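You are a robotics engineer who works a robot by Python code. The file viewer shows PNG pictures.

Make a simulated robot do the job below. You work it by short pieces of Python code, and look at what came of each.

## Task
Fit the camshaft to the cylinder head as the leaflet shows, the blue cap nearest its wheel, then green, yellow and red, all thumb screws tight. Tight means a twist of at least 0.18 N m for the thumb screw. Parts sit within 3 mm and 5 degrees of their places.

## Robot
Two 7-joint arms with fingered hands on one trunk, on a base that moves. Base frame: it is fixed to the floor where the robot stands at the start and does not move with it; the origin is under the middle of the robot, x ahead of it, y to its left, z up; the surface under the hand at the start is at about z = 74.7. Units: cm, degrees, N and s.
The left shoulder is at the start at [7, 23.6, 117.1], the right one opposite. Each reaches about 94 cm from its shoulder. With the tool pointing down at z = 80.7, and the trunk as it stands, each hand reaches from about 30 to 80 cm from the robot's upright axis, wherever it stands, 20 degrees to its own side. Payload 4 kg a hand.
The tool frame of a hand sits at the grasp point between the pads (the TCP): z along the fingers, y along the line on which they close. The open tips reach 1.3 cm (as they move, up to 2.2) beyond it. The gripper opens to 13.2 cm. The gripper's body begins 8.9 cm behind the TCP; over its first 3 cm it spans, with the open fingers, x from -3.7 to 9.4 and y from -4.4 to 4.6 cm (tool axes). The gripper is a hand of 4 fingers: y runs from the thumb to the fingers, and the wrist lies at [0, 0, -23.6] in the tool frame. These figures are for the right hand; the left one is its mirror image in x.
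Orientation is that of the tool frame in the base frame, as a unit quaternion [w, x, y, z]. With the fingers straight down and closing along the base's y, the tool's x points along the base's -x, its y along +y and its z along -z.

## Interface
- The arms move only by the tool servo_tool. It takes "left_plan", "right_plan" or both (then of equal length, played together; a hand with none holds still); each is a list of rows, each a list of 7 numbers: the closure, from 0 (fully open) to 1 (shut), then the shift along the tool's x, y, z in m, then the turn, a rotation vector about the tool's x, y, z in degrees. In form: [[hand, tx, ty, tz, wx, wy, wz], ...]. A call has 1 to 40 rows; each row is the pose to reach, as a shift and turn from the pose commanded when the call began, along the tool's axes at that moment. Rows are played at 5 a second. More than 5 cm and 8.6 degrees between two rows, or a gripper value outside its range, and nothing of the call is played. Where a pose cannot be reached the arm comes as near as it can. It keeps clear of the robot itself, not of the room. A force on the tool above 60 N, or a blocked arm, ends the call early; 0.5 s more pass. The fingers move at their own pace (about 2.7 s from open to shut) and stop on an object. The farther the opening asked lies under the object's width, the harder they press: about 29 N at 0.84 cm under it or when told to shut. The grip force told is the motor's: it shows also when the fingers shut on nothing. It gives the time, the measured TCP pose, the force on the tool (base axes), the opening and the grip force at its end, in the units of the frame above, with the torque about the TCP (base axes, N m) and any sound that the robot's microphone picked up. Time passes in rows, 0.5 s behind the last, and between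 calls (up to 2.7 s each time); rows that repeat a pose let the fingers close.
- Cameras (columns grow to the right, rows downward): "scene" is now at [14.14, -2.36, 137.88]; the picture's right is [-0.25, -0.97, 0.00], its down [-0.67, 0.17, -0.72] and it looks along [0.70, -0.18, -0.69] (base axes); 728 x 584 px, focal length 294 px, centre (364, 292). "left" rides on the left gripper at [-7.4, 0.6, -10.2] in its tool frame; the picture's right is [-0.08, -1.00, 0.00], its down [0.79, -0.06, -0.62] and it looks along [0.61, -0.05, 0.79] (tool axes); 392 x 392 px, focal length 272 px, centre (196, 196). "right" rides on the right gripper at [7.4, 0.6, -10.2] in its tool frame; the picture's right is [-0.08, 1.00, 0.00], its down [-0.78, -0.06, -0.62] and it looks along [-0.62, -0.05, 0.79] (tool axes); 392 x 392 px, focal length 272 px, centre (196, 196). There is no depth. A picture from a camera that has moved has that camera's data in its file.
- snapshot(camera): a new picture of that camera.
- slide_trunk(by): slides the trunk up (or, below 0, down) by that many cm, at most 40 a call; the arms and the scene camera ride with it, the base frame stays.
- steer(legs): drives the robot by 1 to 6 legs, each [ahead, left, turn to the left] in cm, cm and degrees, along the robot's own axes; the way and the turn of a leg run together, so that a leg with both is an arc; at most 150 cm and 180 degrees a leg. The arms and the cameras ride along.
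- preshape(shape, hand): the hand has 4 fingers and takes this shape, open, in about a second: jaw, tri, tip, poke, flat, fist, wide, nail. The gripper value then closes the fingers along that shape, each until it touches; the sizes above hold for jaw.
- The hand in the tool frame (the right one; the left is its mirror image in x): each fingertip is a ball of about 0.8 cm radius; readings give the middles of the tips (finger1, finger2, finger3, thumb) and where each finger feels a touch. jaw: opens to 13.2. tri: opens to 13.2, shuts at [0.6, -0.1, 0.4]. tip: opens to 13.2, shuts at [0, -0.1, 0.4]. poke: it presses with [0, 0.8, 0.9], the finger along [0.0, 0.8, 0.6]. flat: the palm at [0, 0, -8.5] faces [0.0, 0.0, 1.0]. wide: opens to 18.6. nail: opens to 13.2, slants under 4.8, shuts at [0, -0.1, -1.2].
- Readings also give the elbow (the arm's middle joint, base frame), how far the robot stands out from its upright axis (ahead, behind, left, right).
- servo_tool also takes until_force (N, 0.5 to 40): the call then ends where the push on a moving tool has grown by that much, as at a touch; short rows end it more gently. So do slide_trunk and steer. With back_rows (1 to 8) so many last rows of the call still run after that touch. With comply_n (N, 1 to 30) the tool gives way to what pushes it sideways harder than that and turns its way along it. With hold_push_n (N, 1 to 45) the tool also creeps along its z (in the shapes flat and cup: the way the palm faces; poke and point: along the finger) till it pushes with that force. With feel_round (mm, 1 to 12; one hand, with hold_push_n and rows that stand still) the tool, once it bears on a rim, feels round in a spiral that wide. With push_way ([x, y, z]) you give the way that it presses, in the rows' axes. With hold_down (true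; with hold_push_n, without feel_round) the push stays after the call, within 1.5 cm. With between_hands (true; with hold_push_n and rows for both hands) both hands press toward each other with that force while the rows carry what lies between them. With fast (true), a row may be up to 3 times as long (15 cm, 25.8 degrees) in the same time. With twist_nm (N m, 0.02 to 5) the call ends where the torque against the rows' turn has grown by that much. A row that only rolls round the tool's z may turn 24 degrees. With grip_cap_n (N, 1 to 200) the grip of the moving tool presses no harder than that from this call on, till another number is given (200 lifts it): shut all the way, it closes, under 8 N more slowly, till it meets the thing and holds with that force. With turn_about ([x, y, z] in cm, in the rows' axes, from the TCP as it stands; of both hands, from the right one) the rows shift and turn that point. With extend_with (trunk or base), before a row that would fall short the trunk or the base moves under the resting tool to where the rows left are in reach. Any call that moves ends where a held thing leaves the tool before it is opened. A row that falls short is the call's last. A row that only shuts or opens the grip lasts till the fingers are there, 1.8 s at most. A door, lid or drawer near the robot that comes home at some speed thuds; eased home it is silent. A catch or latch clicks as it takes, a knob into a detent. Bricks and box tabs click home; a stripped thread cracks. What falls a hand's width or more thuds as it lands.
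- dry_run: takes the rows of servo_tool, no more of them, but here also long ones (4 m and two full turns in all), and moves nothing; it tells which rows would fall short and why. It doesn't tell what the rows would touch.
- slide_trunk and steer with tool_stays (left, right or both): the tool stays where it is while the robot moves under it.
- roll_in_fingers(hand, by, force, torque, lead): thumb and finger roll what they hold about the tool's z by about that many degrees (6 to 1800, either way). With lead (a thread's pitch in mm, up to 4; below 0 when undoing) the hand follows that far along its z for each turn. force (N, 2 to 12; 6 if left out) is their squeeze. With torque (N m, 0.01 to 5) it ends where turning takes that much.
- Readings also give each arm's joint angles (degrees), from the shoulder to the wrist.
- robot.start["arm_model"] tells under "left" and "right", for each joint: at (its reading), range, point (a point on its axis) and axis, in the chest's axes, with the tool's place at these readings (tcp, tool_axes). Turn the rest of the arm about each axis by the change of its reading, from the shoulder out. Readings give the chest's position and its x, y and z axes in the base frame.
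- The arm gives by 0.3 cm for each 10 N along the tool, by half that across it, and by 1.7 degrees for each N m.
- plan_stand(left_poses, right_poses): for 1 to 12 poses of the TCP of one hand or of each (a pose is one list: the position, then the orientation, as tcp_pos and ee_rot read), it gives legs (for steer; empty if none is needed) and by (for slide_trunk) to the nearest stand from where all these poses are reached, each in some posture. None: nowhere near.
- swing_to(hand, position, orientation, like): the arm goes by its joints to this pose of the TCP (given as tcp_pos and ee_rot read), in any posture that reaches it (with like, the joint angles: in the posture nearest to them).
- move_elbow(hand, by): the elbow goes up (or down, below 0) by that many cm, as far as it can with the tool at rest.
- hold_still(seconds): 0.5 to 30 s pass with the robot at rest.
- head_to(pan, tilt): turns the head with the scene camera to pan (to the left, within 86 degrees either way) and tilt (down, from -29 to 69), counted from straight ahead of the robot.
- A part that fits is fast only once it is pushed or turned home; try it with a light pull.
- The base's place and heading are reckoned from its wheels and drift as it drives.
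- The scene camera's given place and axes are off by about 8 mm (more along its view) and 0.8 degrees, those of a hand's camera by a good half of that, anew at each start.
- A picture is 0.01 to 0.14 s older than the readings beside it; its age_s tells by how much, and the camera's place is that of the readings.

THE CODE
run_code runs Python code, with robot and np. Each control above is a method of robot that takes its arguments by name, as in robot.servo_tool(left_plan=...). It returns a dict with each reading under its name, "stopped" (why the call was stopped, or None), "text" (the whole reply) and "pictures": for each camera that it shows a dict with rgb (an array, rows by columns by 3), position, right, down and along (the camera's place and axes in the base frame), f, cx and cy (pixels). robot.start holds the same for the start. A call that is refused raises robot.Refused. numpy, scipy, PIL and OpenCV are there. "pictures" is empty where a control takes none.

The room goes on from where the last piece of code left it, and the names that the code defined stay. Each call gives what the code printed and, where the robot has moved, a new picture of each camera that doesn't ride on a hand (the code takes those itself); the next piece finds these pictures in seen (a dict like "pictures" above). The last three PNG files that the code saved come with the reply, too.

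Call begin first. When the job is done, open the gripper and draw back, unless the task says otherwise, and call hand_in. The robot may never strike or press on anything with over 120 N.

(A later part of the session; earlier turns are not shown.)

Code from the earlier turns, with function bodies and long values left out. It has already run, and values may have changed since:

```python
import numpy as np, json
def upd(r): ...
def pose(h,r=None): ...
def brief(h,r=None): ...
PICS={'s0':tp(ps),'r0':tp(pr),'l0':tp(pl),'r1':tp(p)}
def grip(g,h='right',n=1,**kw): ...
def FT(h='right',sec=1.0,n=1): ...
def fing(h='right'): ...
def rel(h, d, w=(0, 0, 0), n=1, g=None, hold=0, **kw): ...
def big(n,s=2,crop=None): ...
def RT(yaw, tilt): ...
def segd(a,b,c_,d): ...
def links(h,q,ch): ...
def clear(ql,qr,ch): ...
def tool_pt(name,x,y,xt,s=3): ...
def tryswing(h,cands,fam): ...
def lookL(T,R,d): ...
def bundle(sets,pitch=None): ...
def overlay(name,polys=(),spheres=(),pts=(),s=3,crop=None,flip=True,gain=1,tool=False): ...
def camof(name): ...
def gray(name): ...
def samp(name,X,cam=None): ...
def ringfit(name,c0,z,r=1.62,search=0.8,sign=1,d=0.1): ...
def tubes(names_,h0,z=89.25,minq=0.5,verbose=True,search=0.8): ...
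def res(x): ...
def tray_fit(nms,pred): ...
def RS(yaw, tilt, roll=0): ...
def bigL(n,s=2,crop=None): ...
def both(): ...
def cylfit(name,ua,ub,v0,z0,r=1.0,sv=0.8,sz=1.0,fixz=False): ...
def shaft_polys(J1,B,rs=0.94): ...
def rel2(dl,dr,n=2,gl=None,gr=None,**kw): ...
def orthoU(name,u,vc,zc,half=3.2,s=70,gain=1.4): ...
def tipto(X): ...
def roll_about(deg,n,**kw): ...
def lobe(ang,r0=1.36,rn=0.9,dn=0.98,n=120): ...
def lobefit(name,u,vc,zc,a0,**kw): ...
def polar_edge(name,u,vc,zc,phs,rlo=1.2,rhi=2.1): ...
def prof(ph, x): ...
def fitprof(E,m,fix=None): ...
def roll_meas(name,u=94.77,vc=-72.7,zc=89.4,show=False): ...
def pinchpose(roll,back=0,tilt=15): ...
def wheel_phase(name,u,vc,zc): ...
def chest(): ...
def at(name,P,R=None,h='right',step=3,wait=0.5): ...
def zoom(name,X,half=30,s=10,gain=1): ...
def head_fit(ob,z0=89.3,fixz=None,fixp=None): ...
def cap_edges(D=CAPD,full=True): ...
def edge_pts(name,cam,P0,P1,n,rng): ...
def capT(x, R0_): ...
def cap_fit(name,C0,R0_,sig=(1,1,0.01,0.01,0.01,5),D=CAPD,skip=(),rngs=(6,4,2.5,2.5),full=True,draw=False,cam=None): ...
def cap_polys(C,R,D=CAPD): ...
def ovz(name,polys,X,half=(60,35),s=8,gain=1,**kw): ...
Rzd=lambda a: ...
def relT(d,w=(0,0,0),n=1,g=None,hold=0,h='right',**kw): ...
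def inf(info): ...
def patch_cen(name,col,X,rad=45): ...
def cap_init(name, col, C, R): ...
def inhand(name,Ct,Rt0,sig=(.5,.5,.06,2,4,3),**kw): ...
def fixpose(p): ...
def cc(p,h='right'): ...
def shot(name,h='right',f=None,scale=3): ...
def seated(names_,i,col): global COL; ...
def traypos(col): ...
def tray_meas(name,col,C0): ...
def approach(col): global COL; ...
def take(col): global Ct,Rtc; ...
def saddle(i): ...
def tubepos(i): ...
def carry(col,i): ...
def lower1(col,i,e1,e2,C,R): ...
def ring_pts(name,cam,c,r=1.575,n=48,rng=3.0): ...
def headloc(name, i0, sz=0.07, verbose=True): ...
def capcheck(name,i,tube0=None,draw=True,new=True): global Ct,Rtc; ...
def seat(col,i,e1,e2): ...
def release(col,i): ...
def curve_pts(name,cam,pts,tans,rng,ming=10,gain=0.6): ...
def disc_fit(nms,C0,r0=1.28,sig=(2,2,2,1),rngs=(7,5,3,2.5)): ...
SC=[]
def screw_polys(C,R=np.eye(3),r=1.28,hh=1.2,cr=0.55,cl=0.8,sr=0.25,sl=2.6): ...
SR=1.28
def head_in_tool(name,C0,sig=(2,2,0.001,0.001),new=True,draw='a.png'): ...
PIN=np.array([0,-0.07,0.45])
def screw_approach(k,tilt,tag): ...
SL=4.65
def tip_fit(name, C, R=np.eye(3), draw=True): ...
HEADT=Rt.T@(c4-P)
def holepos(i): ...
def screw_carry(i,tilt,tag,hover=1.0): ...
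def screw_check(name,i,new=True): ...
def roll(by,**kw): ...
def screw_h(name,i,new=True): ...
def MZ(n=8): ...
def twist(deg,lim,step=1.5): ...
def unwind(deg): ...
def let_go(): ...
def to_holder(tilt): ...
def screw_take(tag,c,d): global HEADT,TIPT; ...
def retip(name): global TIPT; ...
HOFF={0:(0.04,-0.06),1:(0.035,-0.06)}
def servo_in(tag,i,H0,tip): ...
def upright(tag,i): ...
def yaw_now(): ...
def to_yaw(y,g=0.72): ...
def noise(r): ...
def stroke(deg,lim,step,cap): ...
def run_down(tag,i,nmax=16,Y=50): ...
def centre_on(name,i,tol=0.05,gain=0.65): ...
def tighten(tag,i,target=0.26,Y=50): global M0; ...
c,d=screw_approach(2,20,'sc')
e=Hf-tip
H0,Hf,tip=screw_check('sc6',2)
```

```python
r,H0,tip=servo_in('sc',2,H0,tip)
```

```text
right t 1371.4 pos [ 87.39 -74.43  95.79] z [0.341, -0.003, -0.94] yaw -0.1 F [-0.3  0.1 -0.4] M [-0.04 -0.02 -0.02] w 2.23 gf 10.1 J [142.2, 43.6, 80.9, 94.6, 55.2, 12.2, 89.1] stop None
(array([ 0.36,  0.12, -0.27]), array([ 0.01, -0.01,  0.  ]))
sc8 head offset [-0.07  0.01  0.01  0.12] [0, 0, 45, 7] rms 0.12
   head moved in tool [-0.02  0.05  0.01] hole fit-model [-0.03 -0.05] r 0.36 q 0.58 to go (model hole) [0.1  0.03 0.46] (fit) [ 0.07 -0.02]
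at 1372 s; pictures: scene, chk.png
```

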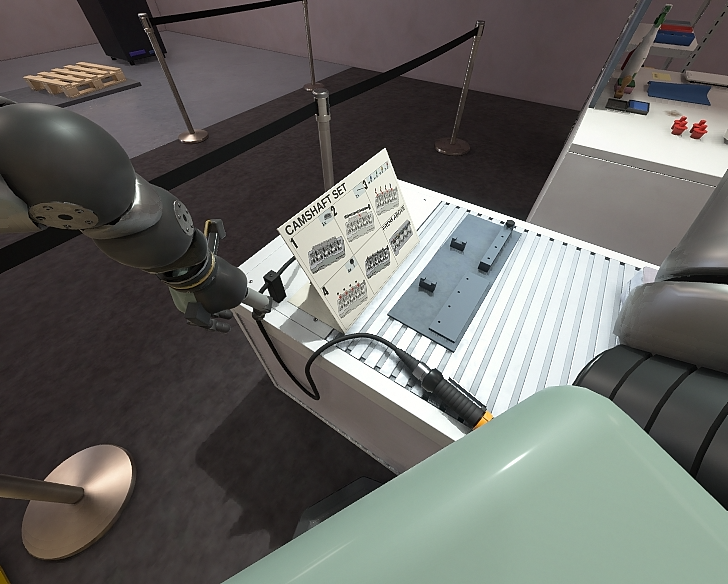

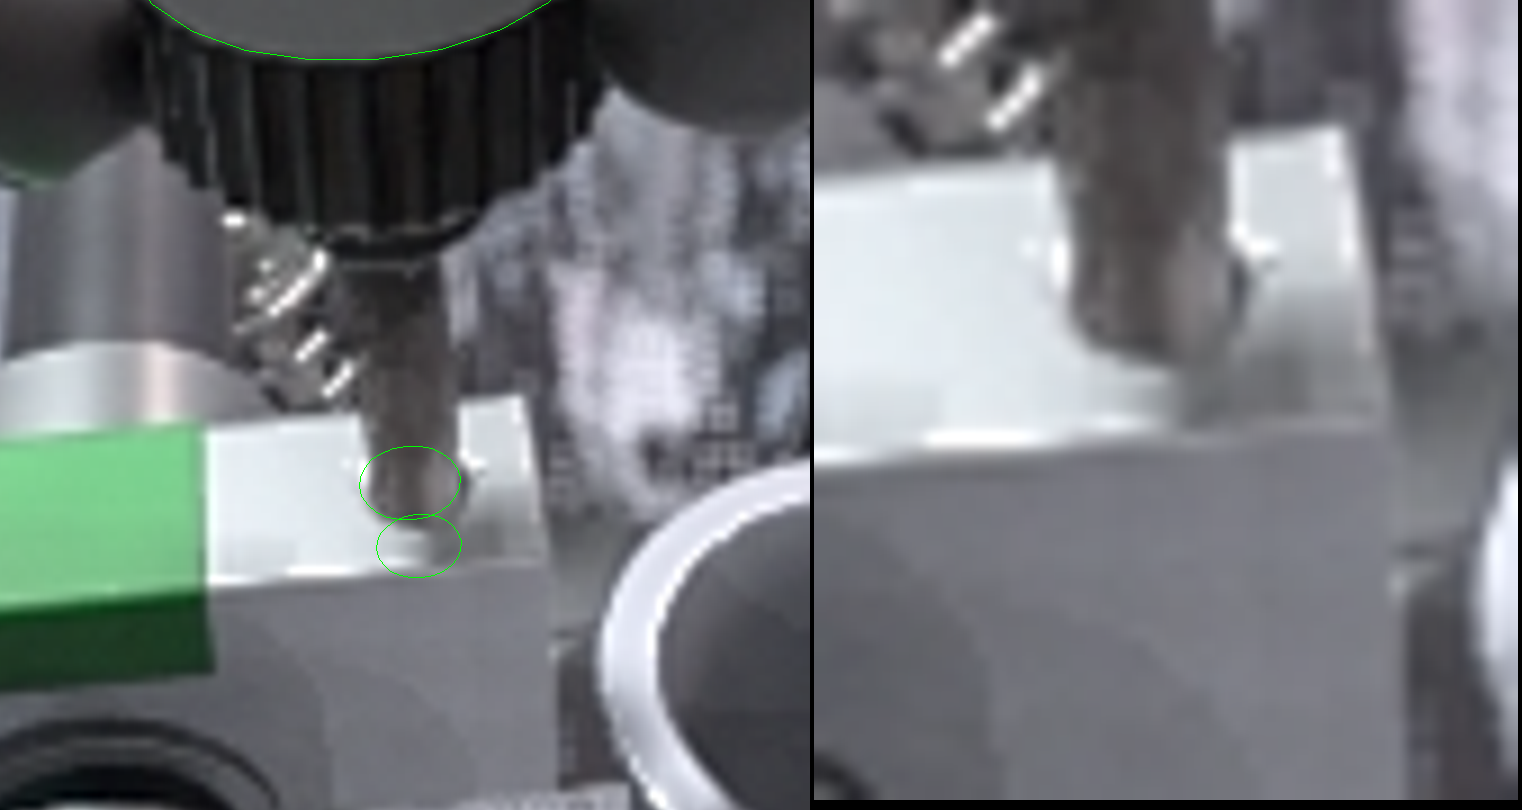

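```python
r=rel('right',[0.02,-0.02,-2.15],n=15,hold=1,until_force=2.5); print(FT())
c,d=screw_h('sc9',2); fing(); zoom('sc9',holepos(2)+[0,0,1],(60,50),8,1.4).save('a.png')
```

```text
right t 1375.9 pos [ 87.21 -74.45  93.93] z [0.341, -0.003, -0.94] yaw -0.1 F [0.6 0.5 0.5] M [-0.   -0.01  0.01] w 2.21 gf 10.1 J [141.3, 45.1, 82.7, 94.7, 53.9, 10.6, 88.5] stop stopped in row 15 (right hand): the force on the tool changed by as much as was asked; the commanded pose now lies on the row's line, as far along as the tool got
(array([ 0.33, -0.26,  1.09]), array([-0.05,  0.02, -0.02]))
sc9 head top over cap 2.435 v off 0.06 46 0.35 mid-head in tool [-0.02  0.01  0.5 ]
{'right_gripper_width': 2.21, 'right_grasp_force': 10.2, 'right_fingertips': [[2.25, 7.81, 0.41], [0.0, 1.8, 0.51], [-2.29, 7.82, 0.32], [-0.01, -1.97, 0.33]], 'right_touch': [None, [-0.14, 1.34, 0.47], None, [0.0, -1.32, 0.32]]}
at 1377 s; pictures: scene, a.png
```

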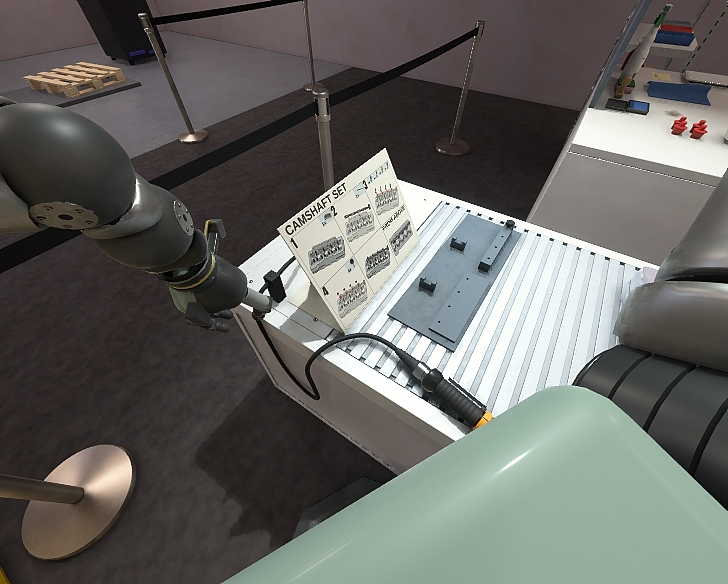

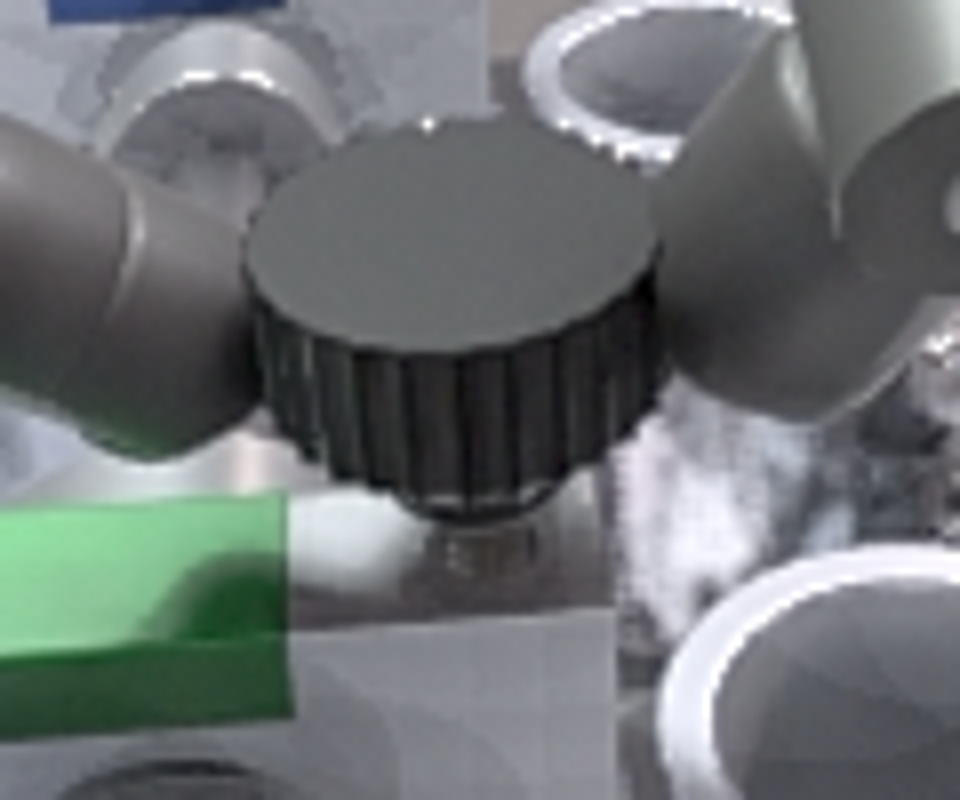

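```python
upright('sc',2); shot('sc12'); screw_h('sc12',2,False); big('sc12',3).save('a.png')
```

```text
sc10 head top over cap 2.003 v off 0.05 18 0.38 mid-head in tool [ 0.12 -0.03  0.88]
right t 1380.7 pos [ 87.62 -74.29  93.49] z [-0.006, 0.003, -1.0] yaw 0.3 F [-0.5  0.1  0.5] M [ 0.01 -0.    0.  ] w 3.81 gf 0.0 J [143.6, 53.0, 86.3, 72.0, 56.7, 40.3, 102.0] stop None
sc11 head top over cap 2.461 v off 0.08 31 0.25 mid-head in tool [ 0.14  0.02 -0.17]
centred by [-0.09  0.08  0.59]
sc11 head top over cap 2.519 v off 0.07 36 0.36 mid-head in tool [-0.01  0.01  0.21]
centred by [0.06 0.08 0.21]
sc11 head top over cap 2.493 v off 0.08 36 0.24 mid-head in tool [ 0.   -0.05  0.34]
centred by [0.05 0.02 0.08]
sc12 head top over cap 2.517 v off 0.07 38 0.35 mid-head in tool [ 0.03 -0.08  0.33]
at 1382 s; pictures: scene, a.png
```

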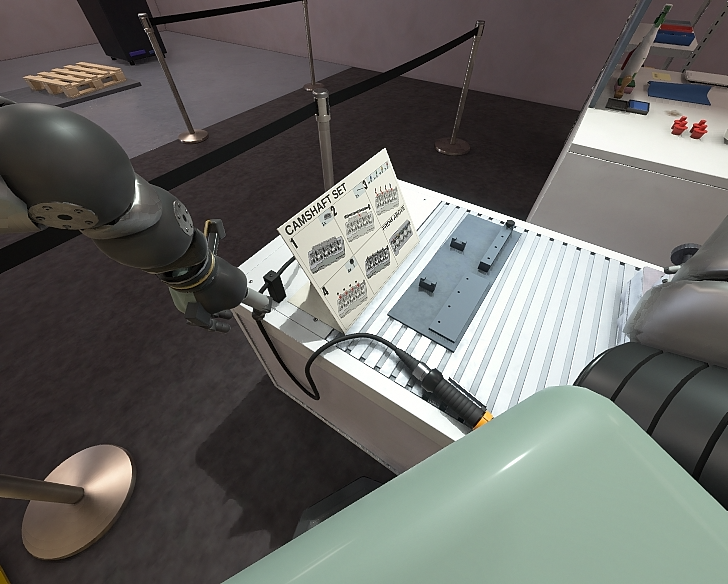

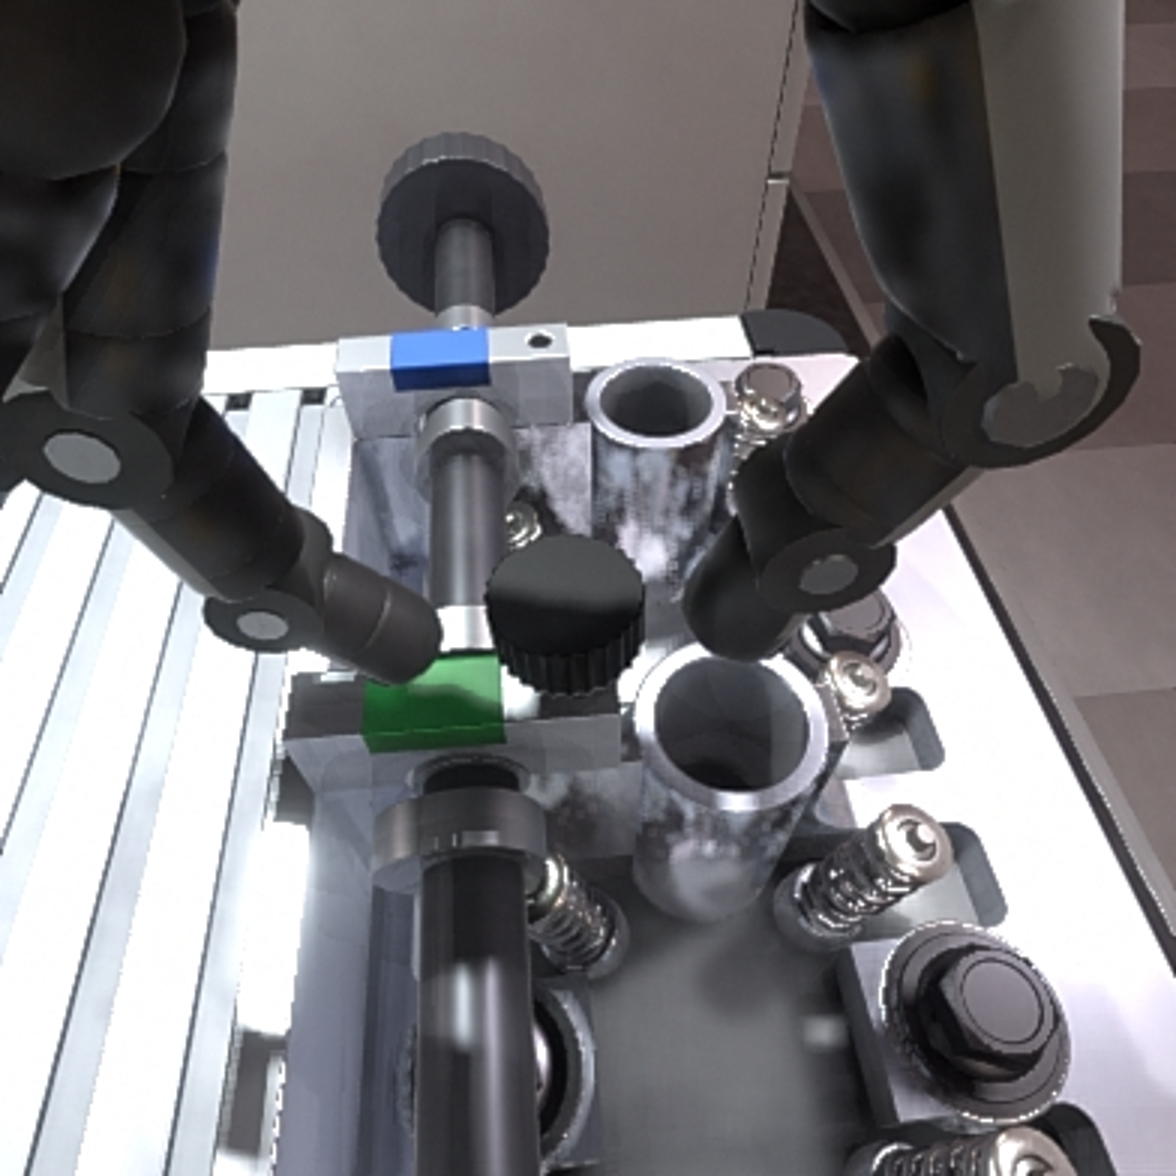

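```python
grip(1.0,n=2,grip_cap_n=10); fing(); print(FT()); z0=pose('right')[0][2]
rows=[[1.0,0,-0.0004*k,0,0,0,0] for k in (1,2,3)]
for a in np.linspace(0,2*np.pi,13)[1:]:
    rows.append([1.0,0.0007*np.sin(a),-0.0006-0.0006*np.cos(a),0,0,0,0])
rows+=[[1.0,0,-0.0006,0,0,0,0]]*2
r=upd(robot.servo_tool(right_plan=[[float(x) for x in q] for q in rows],hold_push_n=2)); brief('right'); print(r['text'][r['text'].find('head pan'):]); print(FT())
screw_h('sc13',2); zoom('sc13',holepos(2)+[0,0,1],(60,50),8,1.4).save('a.png')
```

```text
{'right_gripper_width': 2.08, 'right_grasp_force': 9.5, 'right_fingertips': [[2.34, 8.96, -0.19], [-0.03, 1.74, 0.45], [-2.33, 8.93, -0.17], [-0.01, -2.08, 0.27]], 'right_touch': [None, [-0.11, 1.24, 0.49], None, [-0.14, -1.46, 0.4]]}
(array([-0.1, -0.1, -0.2]), array([-0.04,  0.01, -0.03]))
right t 1388.6 pos [ 87.62 -74.28  93.51] z [-0.003, 0.006, -1.0] yaw 0.1 F [-1.8 -0.1  2.7] M [0.01 0.02 0.01] w 2.06 gf 10.2 J [143.7, 52.9, 86.1, 72.2, 56.7, 40.2, 101.9] stop None
head pan, tilt: [-27.0, 49.9]
(array([-2.19,  0.98,  2.41]), array([ 0.01,  0.01, -0.01]))
sc13 head top over cap 2.228 v off 0.00 44 0.38 mid-head in tool [-0.02 -0.12  0.22]
at 1390 s; pictures: scene, a.png
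```

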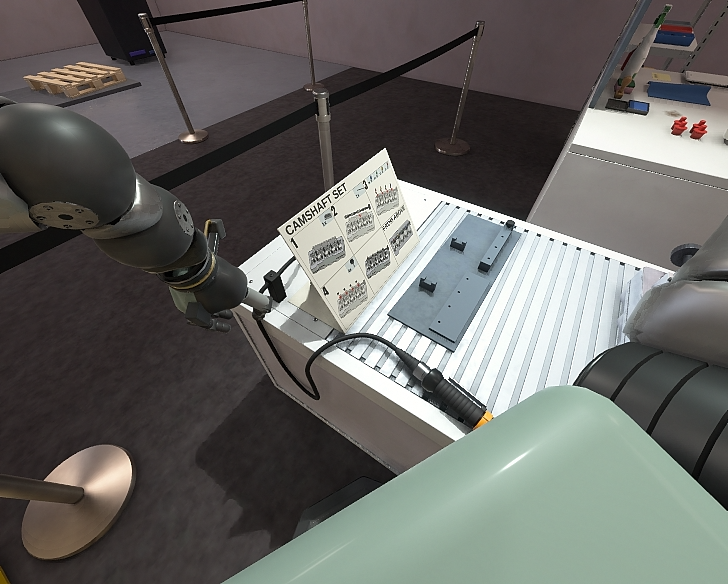

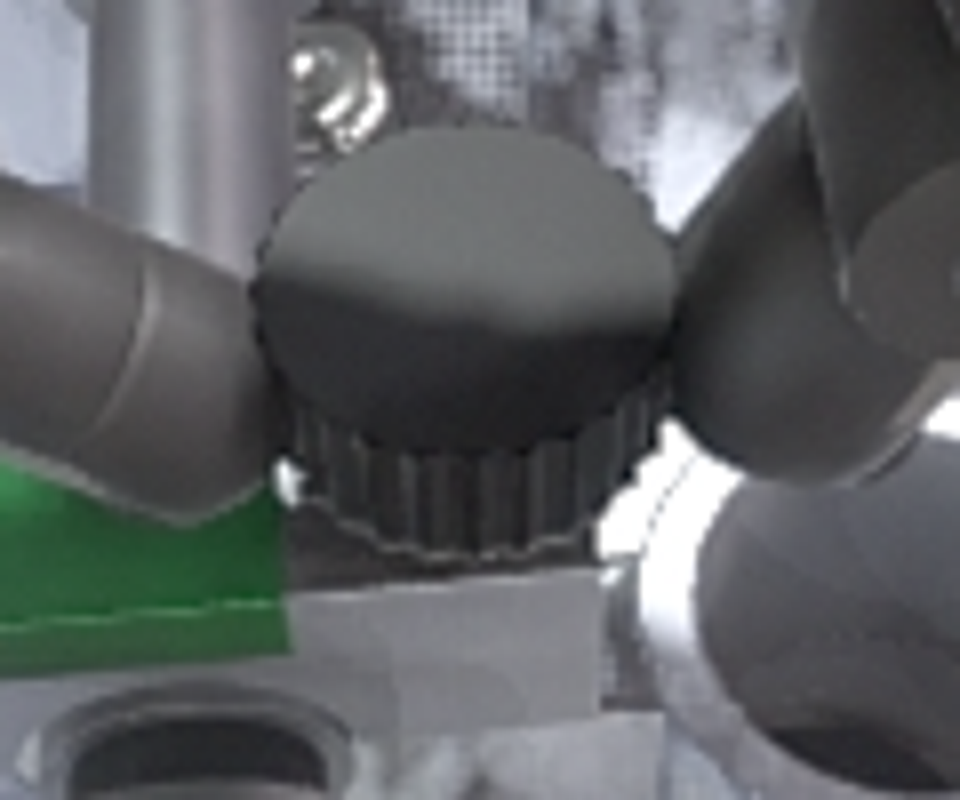

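```python
grip(0.72,n=1); centre_on('sc14',2,tol=0.07)
print(run_down('sc',2,nmax=18))
to_yaw(0); screw_h('sc15',2); big('sc15',2).save('a.png')
```

```text
sc14 head top over cap 2.232 v off -0.01 47 0.35 mid-head in tool [ 0.03 -0.16  0.15]
centred by [ 0.02 -0.09  0.27]
scr head top over cap 2.302 v off 0.02 47 0.51 mid-head in tool [ 0.06 -0.11  0.35]
stroke 100 deg  F [2.2 0.7 1.1] Mz 0.05 stop 
stroke 100 deg  F [-0.5  1.2  0.1] Mz 0.03 stop 
scr head top over cap 2.261 v off 0.02 46 0.43 mid-head in tool [-0.02 -0.05  0.33]
stroke 100 deg  F [ 0.2 -0.   1.3] Mz 0.03 stop 
stroke 100 deg  F [ 2.8  0.4 -0.2] Mz 0.02 stop 
scr head top over cap 2.177 v off 0.01 46 0.47 mid-head in tool [ 0.02 -0.15  0.43]
stroke 100 deg  F [-0.1  1.8 -0.1] Mz 0.05 stop 
stroke 100 deg  F [ 0.6  1.4 -0.3] Mz 0.06 stop 
scr head top over cap 2.126 v off 0.00 46 0.57 mid-head in tool [ 0.08 -0.1   0.3 ]
centred by [ 0.   -0.04  0.12]
stroke 100 deg  F [2.3 0.7 0.1] Mz 0.04 stop 
stroke 100 deg  F [ 0.7 -1.5  0.2] Mz 0.04 stop 
scr head top over cap 2.041 v off 0.02 46 0.49 mid-head in tool [ 0.09 -0.12  0.37]
stroke 100 deg  F [0.2 3.8 0.5] Mz 0.01 stop 
stroke 100 deg  F [1.1 0.1 0.2] Mz 0.05 stop 
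scr head top over cap 1.929 v off 0.05 47 0.41 mid-head in tool [ 0.02 -0.1   0.41]
stroke 100 deg  F [2.1 0.8 0. ] Mz 0.02 stop 
stroke 100 deg  F [ 0.4 -1.2 -0.1] Mz 0.06 stop 
scr head top over cap 1.993 v off 0.02 46 0.48 mid-head in tool [ 0.07 -0.16  0.32]
stroke 100 deg  F [-0.7  1.8  0.3] Mz 0.02 stop 
stroke 100 deg  F [2.  1.4 0.4] Mz 0.03 stop 
scr head top over cap 1.847 v off 0.01 47 0.47 mid-head in tool [ 0.05 -0.11  0.35]
stroke 75 deg  F [ 3.1 -0.8  0.2] Mz 0.06 stop stopped in row 14 (right hand): the torque grew by the amount asked; t
   held 0.043
stroke 12 deg  F [ 0.2 -3.   0. ] Mz 0.03 stop stopped in row 4 (right hand): the torque grew by the amount asked; th
   held 0.020
scr head top over cap 1.910 v off 0.02 46 0.59 mid-head in tool [ 0.1  -0.12  0.29]
centred by [ 0.   -0.07  0.13]
stroke 13 deg  F [-0.  -0.5 -0.3] Mz -0.01 stop stopped in row 4 (right hand): the torque grew by the amount asked; th
   held 0.005
stroke 12 deg  F [ 3.   0.4 -0.9] Mz 0.06 stop stopped in row 3 (right hand): the torque grew by the amount asked; th
   held 0.055
True
sc15 head top over cap 1.823 v off 0.00 46 0.54 mid-head in tool [ 0.21 -0.1   0.33]
at 1573 s; pictures: scene, a.png
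```

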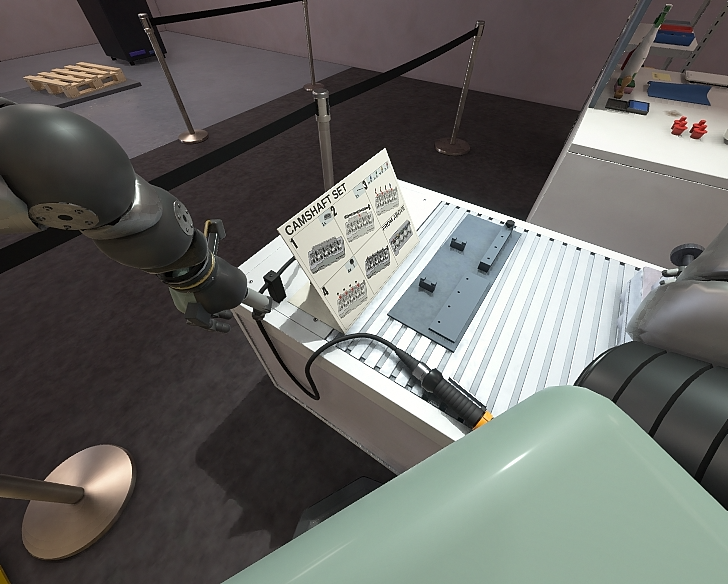

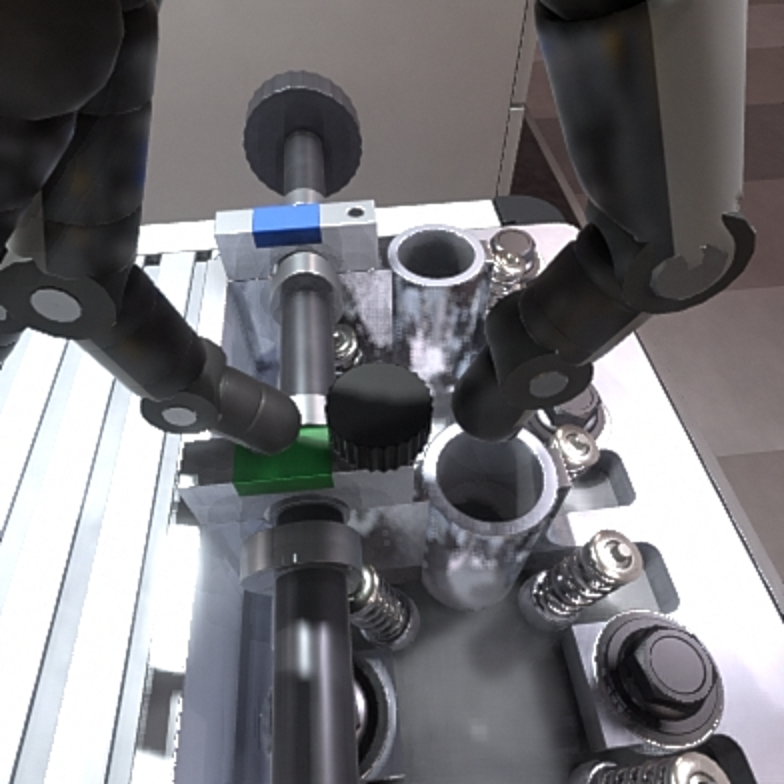

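```python
print('final',tighten('sc',2))
```

```text
sct head top over cap 1.883 v off 0.02 47 0.59 mid-head in tool [ 0.13 -0.05  0.41]
right t 1581.4 pos [ 87.55 -74.38  93.13] z [-0.014, 0.009, -1.0] yaw 36.3 F [ 1.7 -3.9  0.7] M [-0.03  0.02  0.16] w 2.23 gf 22.7 J [138.2, 54.7, 85.2, 68.8, 64.3, 37.4, 71.1] stop None
   F [ 0.41 -3.87 -0.05] twist held 0.171
right t 1588.7 pos [ 87.72 -74.57  93.22] z [-0.017, 0.011, -1.0] yaw 6.7 F [ 0.3 -1.8  1. ] M [ 0.02 -0.01  0.28] w 2.24 gf 21.3 J [144.9, 53.8, 86.8, 70.7, 55.7, 42.1, 95.4] stop None
   F [ 0.73 -2.51  0.02] twist held 0.247
right t 1594.0 pos [ 87.71 -74.59  93.24] z [-0.015, 0.006, -1.0] yaw -1.6 F [ 1.6 -2.6  0.7] M [ 0.   -0.03  0.27] w 2.24 gf 21.8 J [146.3, 53.2, 87.3, 71.9, 53.0, 42.7, 101.7] stop None
   F [ 1.5  -2.52  0.03] twist held 0.264
final 0.26375000000000004
at 1598 s; pictures: scene
```

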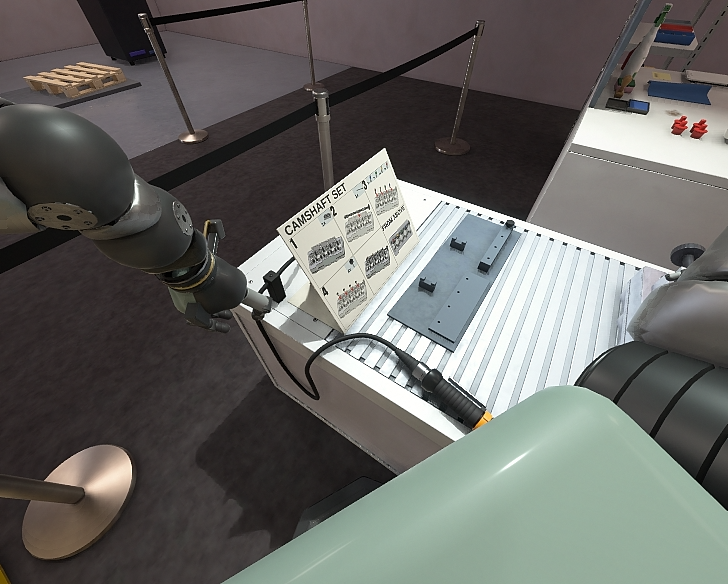

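```python
let_go(); to_holder(30)
c,d=screw_approach(3,30,'sd')
```

```text
right t 1602.9 pos [ 87.72 -74.29  99.83] z [-0.013, 0.006, -1.0] yaw -2.2 F [-1.1 -0.1  0.3] M [-0.01 -0.03  0.  ] w 4.32 gf 0.1 J [152.5, 48.9, 81.6, 70.0, 57.9, 49.2, 106.1] stop None
right t 1611.6 pos [109.44 -31.78  83.06] z [0.504, 0.003, -0.863] yaw -0.1 F [ 1.1 -0.4  0.2] M [-0.03 -0.   -0.01] w 4.32 gf 0.1 J [96.4, 31.4, 132.6, 43.5, 28.7, 20.2, 143.5] stop None
sd0 head [109.5  -31.69  80.86   1.28] 46 0.45 mid-head in tool [1.32 0.05 2.41]
right t 1613.0 pos [109.16 -31.68  83.14] z [0.504, 0.003, -0.863] yaw -0.1 F [ 0.   0.  -1.2] M [-0.01  0.01  0.04] w 4.32 gf 0.1 J [96.8, 30.8, 132.4, 44.4, 28.7, 19.9, 143.5] stop None
right t 1614.4 pos [109.1  -31.42  80.83] z [0.504, 0.003, -0.863] yaw -0.1 F [-0.1  0.9 -0.2] M [0.   0.02 0.01] w 4.32 gf 0.1 J [93.5, 31.7, 134.5, 41.8, 27.5, 19.6, 144.2] stop None
sd1 head [109.59 -31.72  80.86   1.28] 48 0.22 mid-head in tool [-0.09 -0.3   0.71]
left to go [ 0.21 -0.23 -0.19]
at 1614 s; pictures: scene, a.png
```

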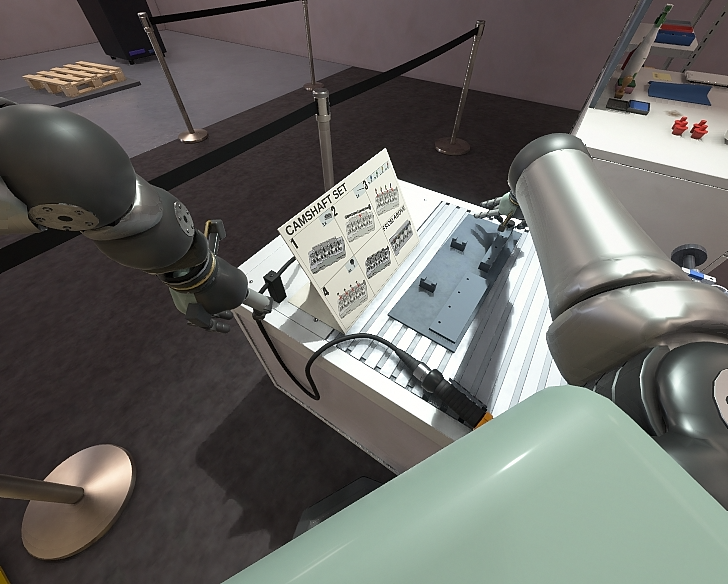

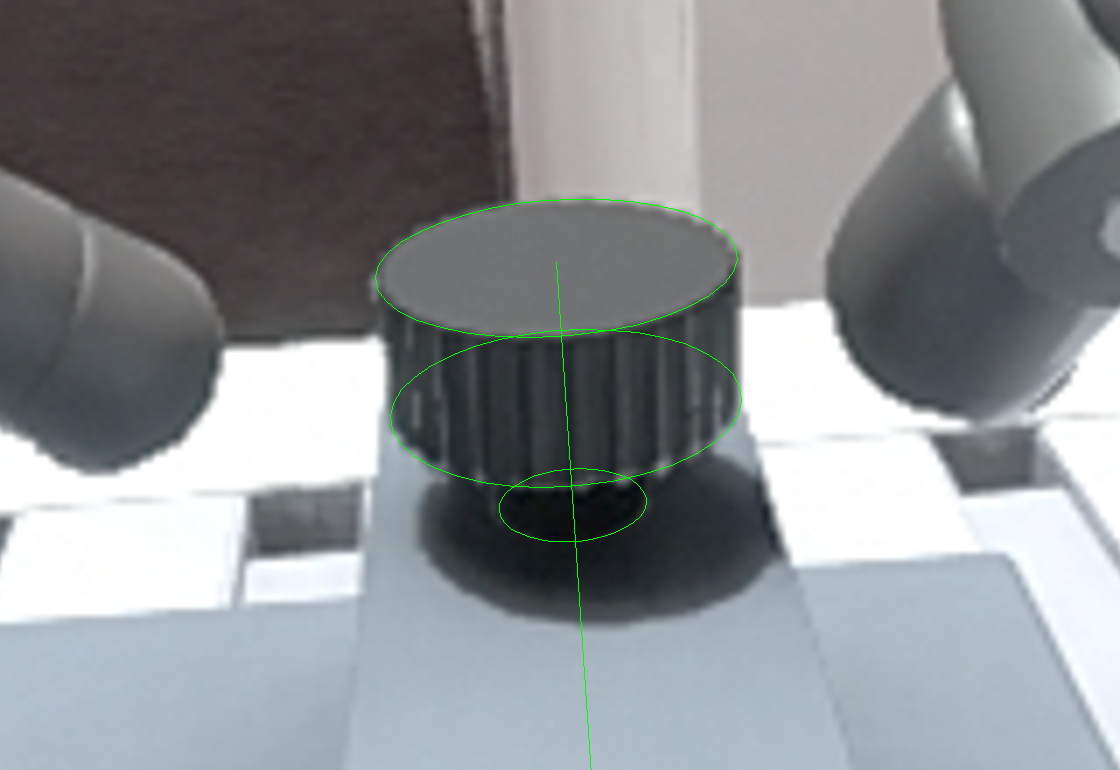

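```python
rel('right',d*0.8,n=1,hold=1)
c,P,Rt=head_in_tool('sd1',c); d=c-[0,0,0.55]-(P+Rt@PIN); print('left',d.round(2))
c_,P,Rt=head_in_tool('sd1',c,sig=(2,2,1,0.001),new=False); print('left, depth by size',(c_-[0,0,0.55]-(P+Rt@PIN)).round(2))
print('left by prior',(SC[3][:3]-[0,0,0.55]-(P+Rt@PIN)).round(2))
```

```text
right t 1614.9 pos [109.37 -31.58  80.76] z [0.504, 0.003, -0.863] yaw -0.1 F [ 0.7 -0.1 -0.2] M [ 0.01 -0.02 -0.02] w 4.32 gf 0.0 J [93.0, 32.2, 134.8, 40.8, 27.6, 20.0, 144.2] stop None
sd1 head [109.71 -31.73  80.86   1.28] 48 0.25 mid-head in tool [-0.04 -0.09  0.56]
left [ 0.1  -0.02 -0.08]
sd1 head [109.74 -31.73  80.85   1.28] 48 0.25 mid-head in tool [-0.06 -0.09  0.59]
left, depth by size [ 0.12 -0.02 -0.09]
left by prior [-0.03 -0.04 -0.08]
at 1615 s; pictures: scene, a.png
```

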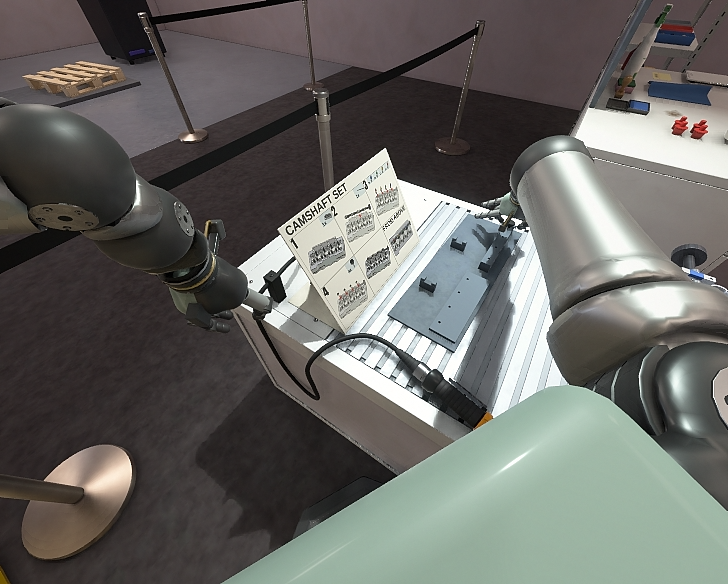

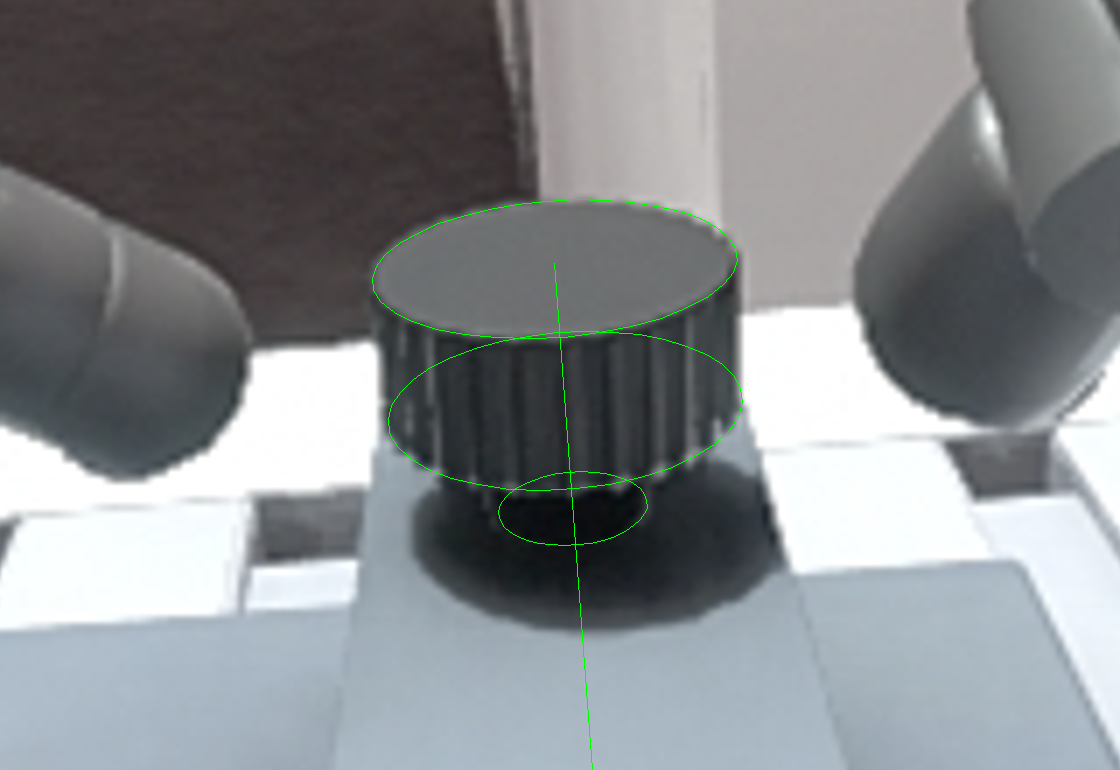

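```python
screw_take('sd',c,np.array([0.07,-0.02,-0.09]))
P,Rt=PICS['sd4']['pose']; x,n,e=disc_fit(['sd4'],P+Rt@HEADT,SR,sig=(1,1,1,0.001),rngs=(3,2.5)); print('head by size in tool',Rt.T@(x[:3]-P))
screw_carry(3,30,'sd'); H0,Hf,tip=screw_check('sd5',3); tip=retip('sd5')
```

```text
right t 1615.4 pos [109.38 -31.61  80.71] z [0.504, 0.003, -0.863] yaw -0.1 F [0.3 0.2 0.5] M [-0.02  0.01 -0.01] w 4.32 gf 0.0 J [92.9, 32.3, 134.9, 40.8, 27.6, 19.9, 144.2] stop None
{'right_gripper_width': 2.42, 'right_grasp_force': 10.0, 'right_fingertips': [[2.29, 9.31, -0.37], [0.01, 1.86, 0.41], [-2.28, 9.25, -0.31], [0.06, -1.96, 0.22]], 'right_touch': [None, [-0.07, 1.23, 0.4], None, [-0.07, -1.34, 0.27]]}
right t 1618.7 pos [109.47 -31.46  82.16] z [0.504, 0.003, -0.863] yaw -0.1 F [ 0.6  0.  -0.9] M [-0.01  0.02 -0.03] w 2.36 gf 10.2 J [95.2, 31.6, 133.7, 42.5, 28.1, 20.3, 143.7] stop None
right t 1620.3 pos [109.41 -31.53  85.29] z [0.504, 0.003, -0.863] yaw -0.1 F [-0.9  0.8 -0.6] M [-0.01 -0.02  0.  ] w 2.36 gf 10.1 J [99.6, 30.5, 131.2, 45.8, 29.3, 20.9, 142.5] stop None
sd2 head [109.53 -31.68  80.86   1.28] 47 0.18 mid-head in tool [ 0.05 -0.02  0.34]
sd4 head [109.5  -31.56  85.48   1.28] 47 0.19 mid-head in tool [ 0.05 -0.    0.34]
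sd4 tip off (near,side,r) [ 0.03 -0.01  0.27] 23 res 0.19
tip in tool [ 2.14 -0.03  3.87] head [-0.23  0.   -0.14] tip-head [-0.03 -0.01 -4.65]
{'right_gripper_width': 2.36, 'right_grasp_force': 10.1, 'right_fingertips': [[2.31, 7.76, 0.33], [0.01, 1.86, 0.41], [-2.39, 8.07, 0.36], [0.06, -1.96, 0.22]], 'right_touch': [None, [-0.14, 1.27, 0.46], None, [-0.13, -1.28, 0.38]]}
head by size in tool [-0.41  0.    0.1 ]
right t 1627.8 pos [ 97.81 -74.11  96.83] z [0.502, 0.002, -0.865] yaw 0.1 F [-0.4  0.3 -0.8] M [-0.01 -0.01  0.01] w 2.33 gf 9.8 J [139.9, 49.5, 85.8, 78.5, 53.1, 6.5, 98.8] stop None
sd5 head offset [-0.19  0.2  -0.   -0.05] [0, 0, 0, 48] rms 0.11
   head moved in tool [-0.03 -0.    0.02] hole fit-model [-0.01 -0.09] r 0.30 q 0.89 to go (model hole) [-0.26 -0.06 -0.79] (fit) [-0.27 -0.15]
sd5 tip off (near,side,r) [-0.05 -0.03  0.28] 19 res 0.25
tip v moved -0.01 (u fit says 0.09)
at 1628 s; pictures: scene, a.png, chk.png
```

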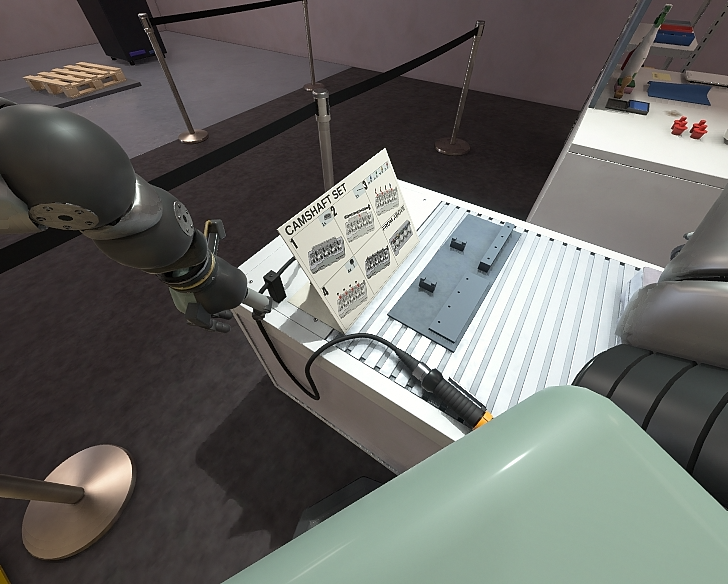

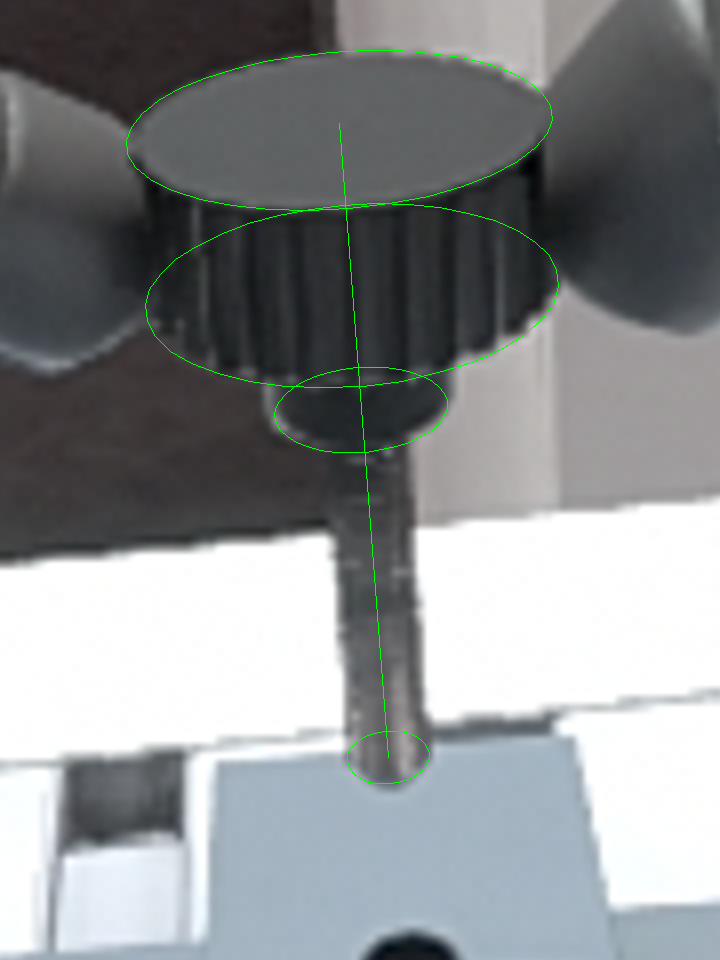

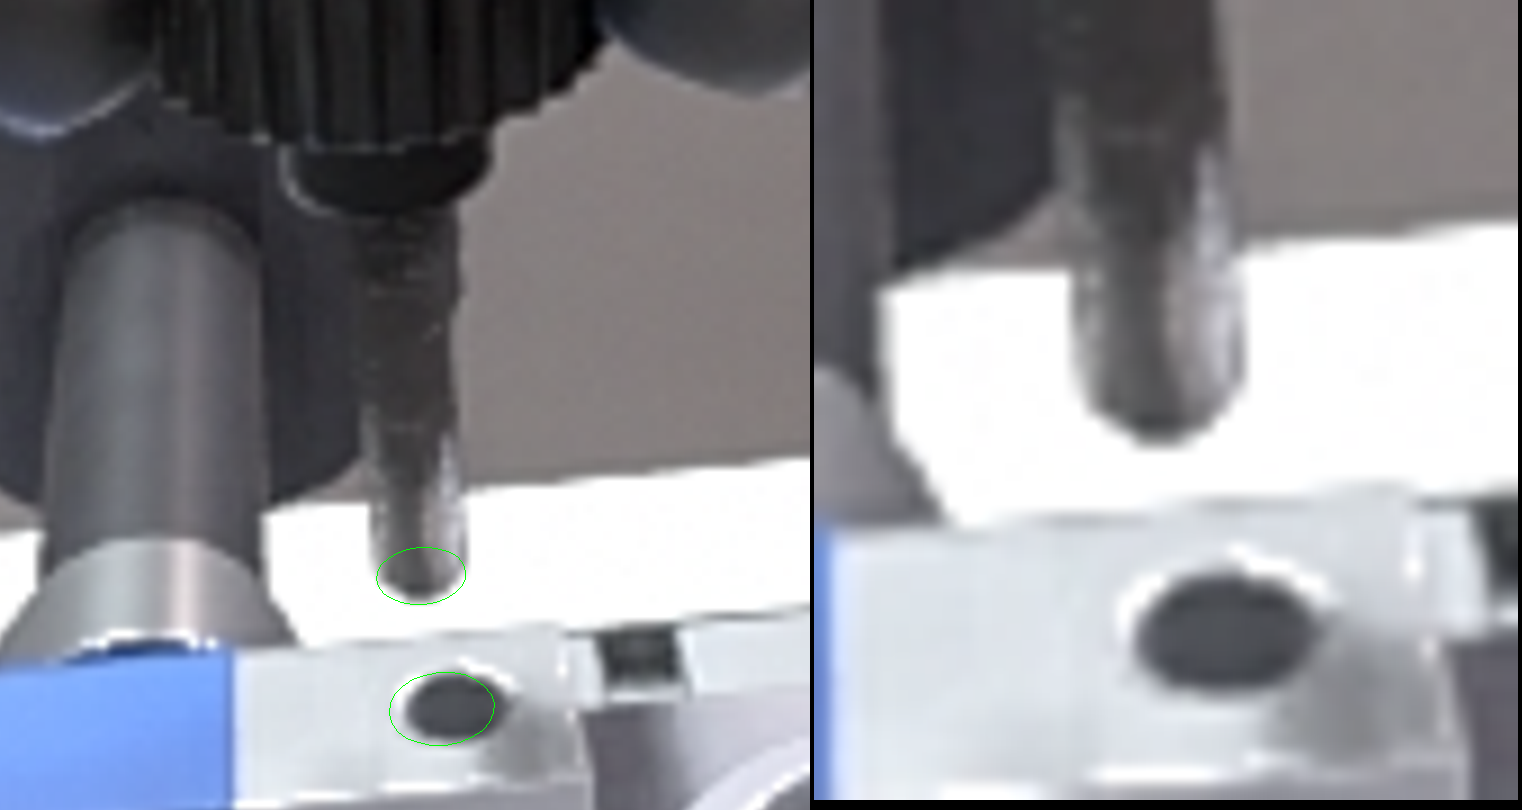

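```python
for nms,Ht in [(['sa2','sa4','sa5'],[0.08,-0.04,-0.2]),(['sb2','sb4','sb5'],[-0.2,-0.15,0.03]),(['sc2','sc4','sc5'],[-0.18,-0.03,-0.03]),(['sd2','sd4','sd5'],HEADT)]:
    for nm in nms:
        P,Rt=PICS[nm]['pose']; x,n,e=disc_fit([nm],P+Rt@np.array(Ht),SR,sig=(1,1,1,0.001),rngs=(3,2.5)); print(nm,(Rt.T@(x[:3]-P)-Ht).round(2),n,round(e,2))
for nm in ['sd1','sd2','sd4']: print(nm,PICS[nm]['pose'][0])
```

```text
sa2 [-0.03  0.    0.03] 48 0.2
sa4 [-0.09  0.    0.13] 48 0.3
sa5 [-0.18 -0.02  0.19] 48 0.56
sb2 [ 0.01 -0.    0.01] 45 0.25
sb4 [-0.  0.  0.] 41 0.26
sb5 [-0.03  0.    0.04] 45 0.15
sc2 [-0.08 -0.    0.11] 47 0.16
sc4 [-0.14  0.    0.19] 48 0.25
sc5 [-0.1   0.05  0.11] 46 0.24
sd2 [-0.2  -0.03  0.26] 47 0.15
sd4 [-0.18 -0.    0.24] 47 0.13
sd5 [-0.2  -0.01  0.24] 48 0.12
sd1 [109.39 -31.64  80.78]
sd2 [109.4  -31.66  80.63]
sd4 [109.38 -31.56  85.25]
at 1628 s; pictures: none, as the robot has not moved
```

```python
HEADT=HEADT+[-0.11,0,0.15]
P,Rt=PICS['sd4']['pose']; tip,_=tip_fit('sd4',P+Rt@HEADT); 
TIPT=Rt.T@(P+Rt@HEADT-[0,0,SL]+0.5*np.r_[(tip-(P+Rt@HEADT))[:2],0]); print(TIPT)
HOFF[3]=(-0.01,-0.08)
H0,Hf,tip=screw_check('sd5',3,new=False); tip=retip('sd5'); e=Hf-tip; print(e)
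rel('right',[0.85*e[0],0.85*e[1],0],n=1,hold=1)
r=rel('right',[0,0,e[2]+0.3],n=4,hold=1,until_force=1.8)
H0,Hf,tip=screw_check('sd6',3)
```

```text
sd4 tip off (near,side,r) [ 0.1  -0.02  0.27] 23 res 0.19
[-135.5   -31.01  -14.61]
sd5 head offset [-0.19  0.2  -0.   -0.05] [0, 0, 0, 48] rms 0.11
   head moved in tool [-0.04 -0.01  0.02] hole fit-model [-0.01 -0.09] r 0.30 q 0.89 to go (model hole) [-110.13   31.01  -85.7 ] (fit) [-110.13   30.92]
sd5 tip off (near,side,r) [ 0.03 -0.03  0.28] 20 res 0.30
tip v moved 31.06 (u fit says -109.68)
[-110.13   -0.14  -85.7 ]
Traceback (most recent call last):
  File "code187", line 6, in <module>
    rel('right',[0.85*e[0],0.85*e[1],0],n=1,hold=1)
    ~~~^^^^^^^^^^^^^^^^^^^^^^^^^^^^^^^^^^^^^^^^^^^^
  File "code35", line 14, in rel
    r=upd(robot.servo_tool(**{h+'_plan':rows},**kw)); S['grip'][h]=g; brief(h); return r
          ~~~~~~~~~~~~~~~~^^^^^^^^^^^^^^^^^^^^^^^^^
Refused: row 1 steps farther than a row can; nothing moved
at 1628 s; pictures: scene, chk.png
```

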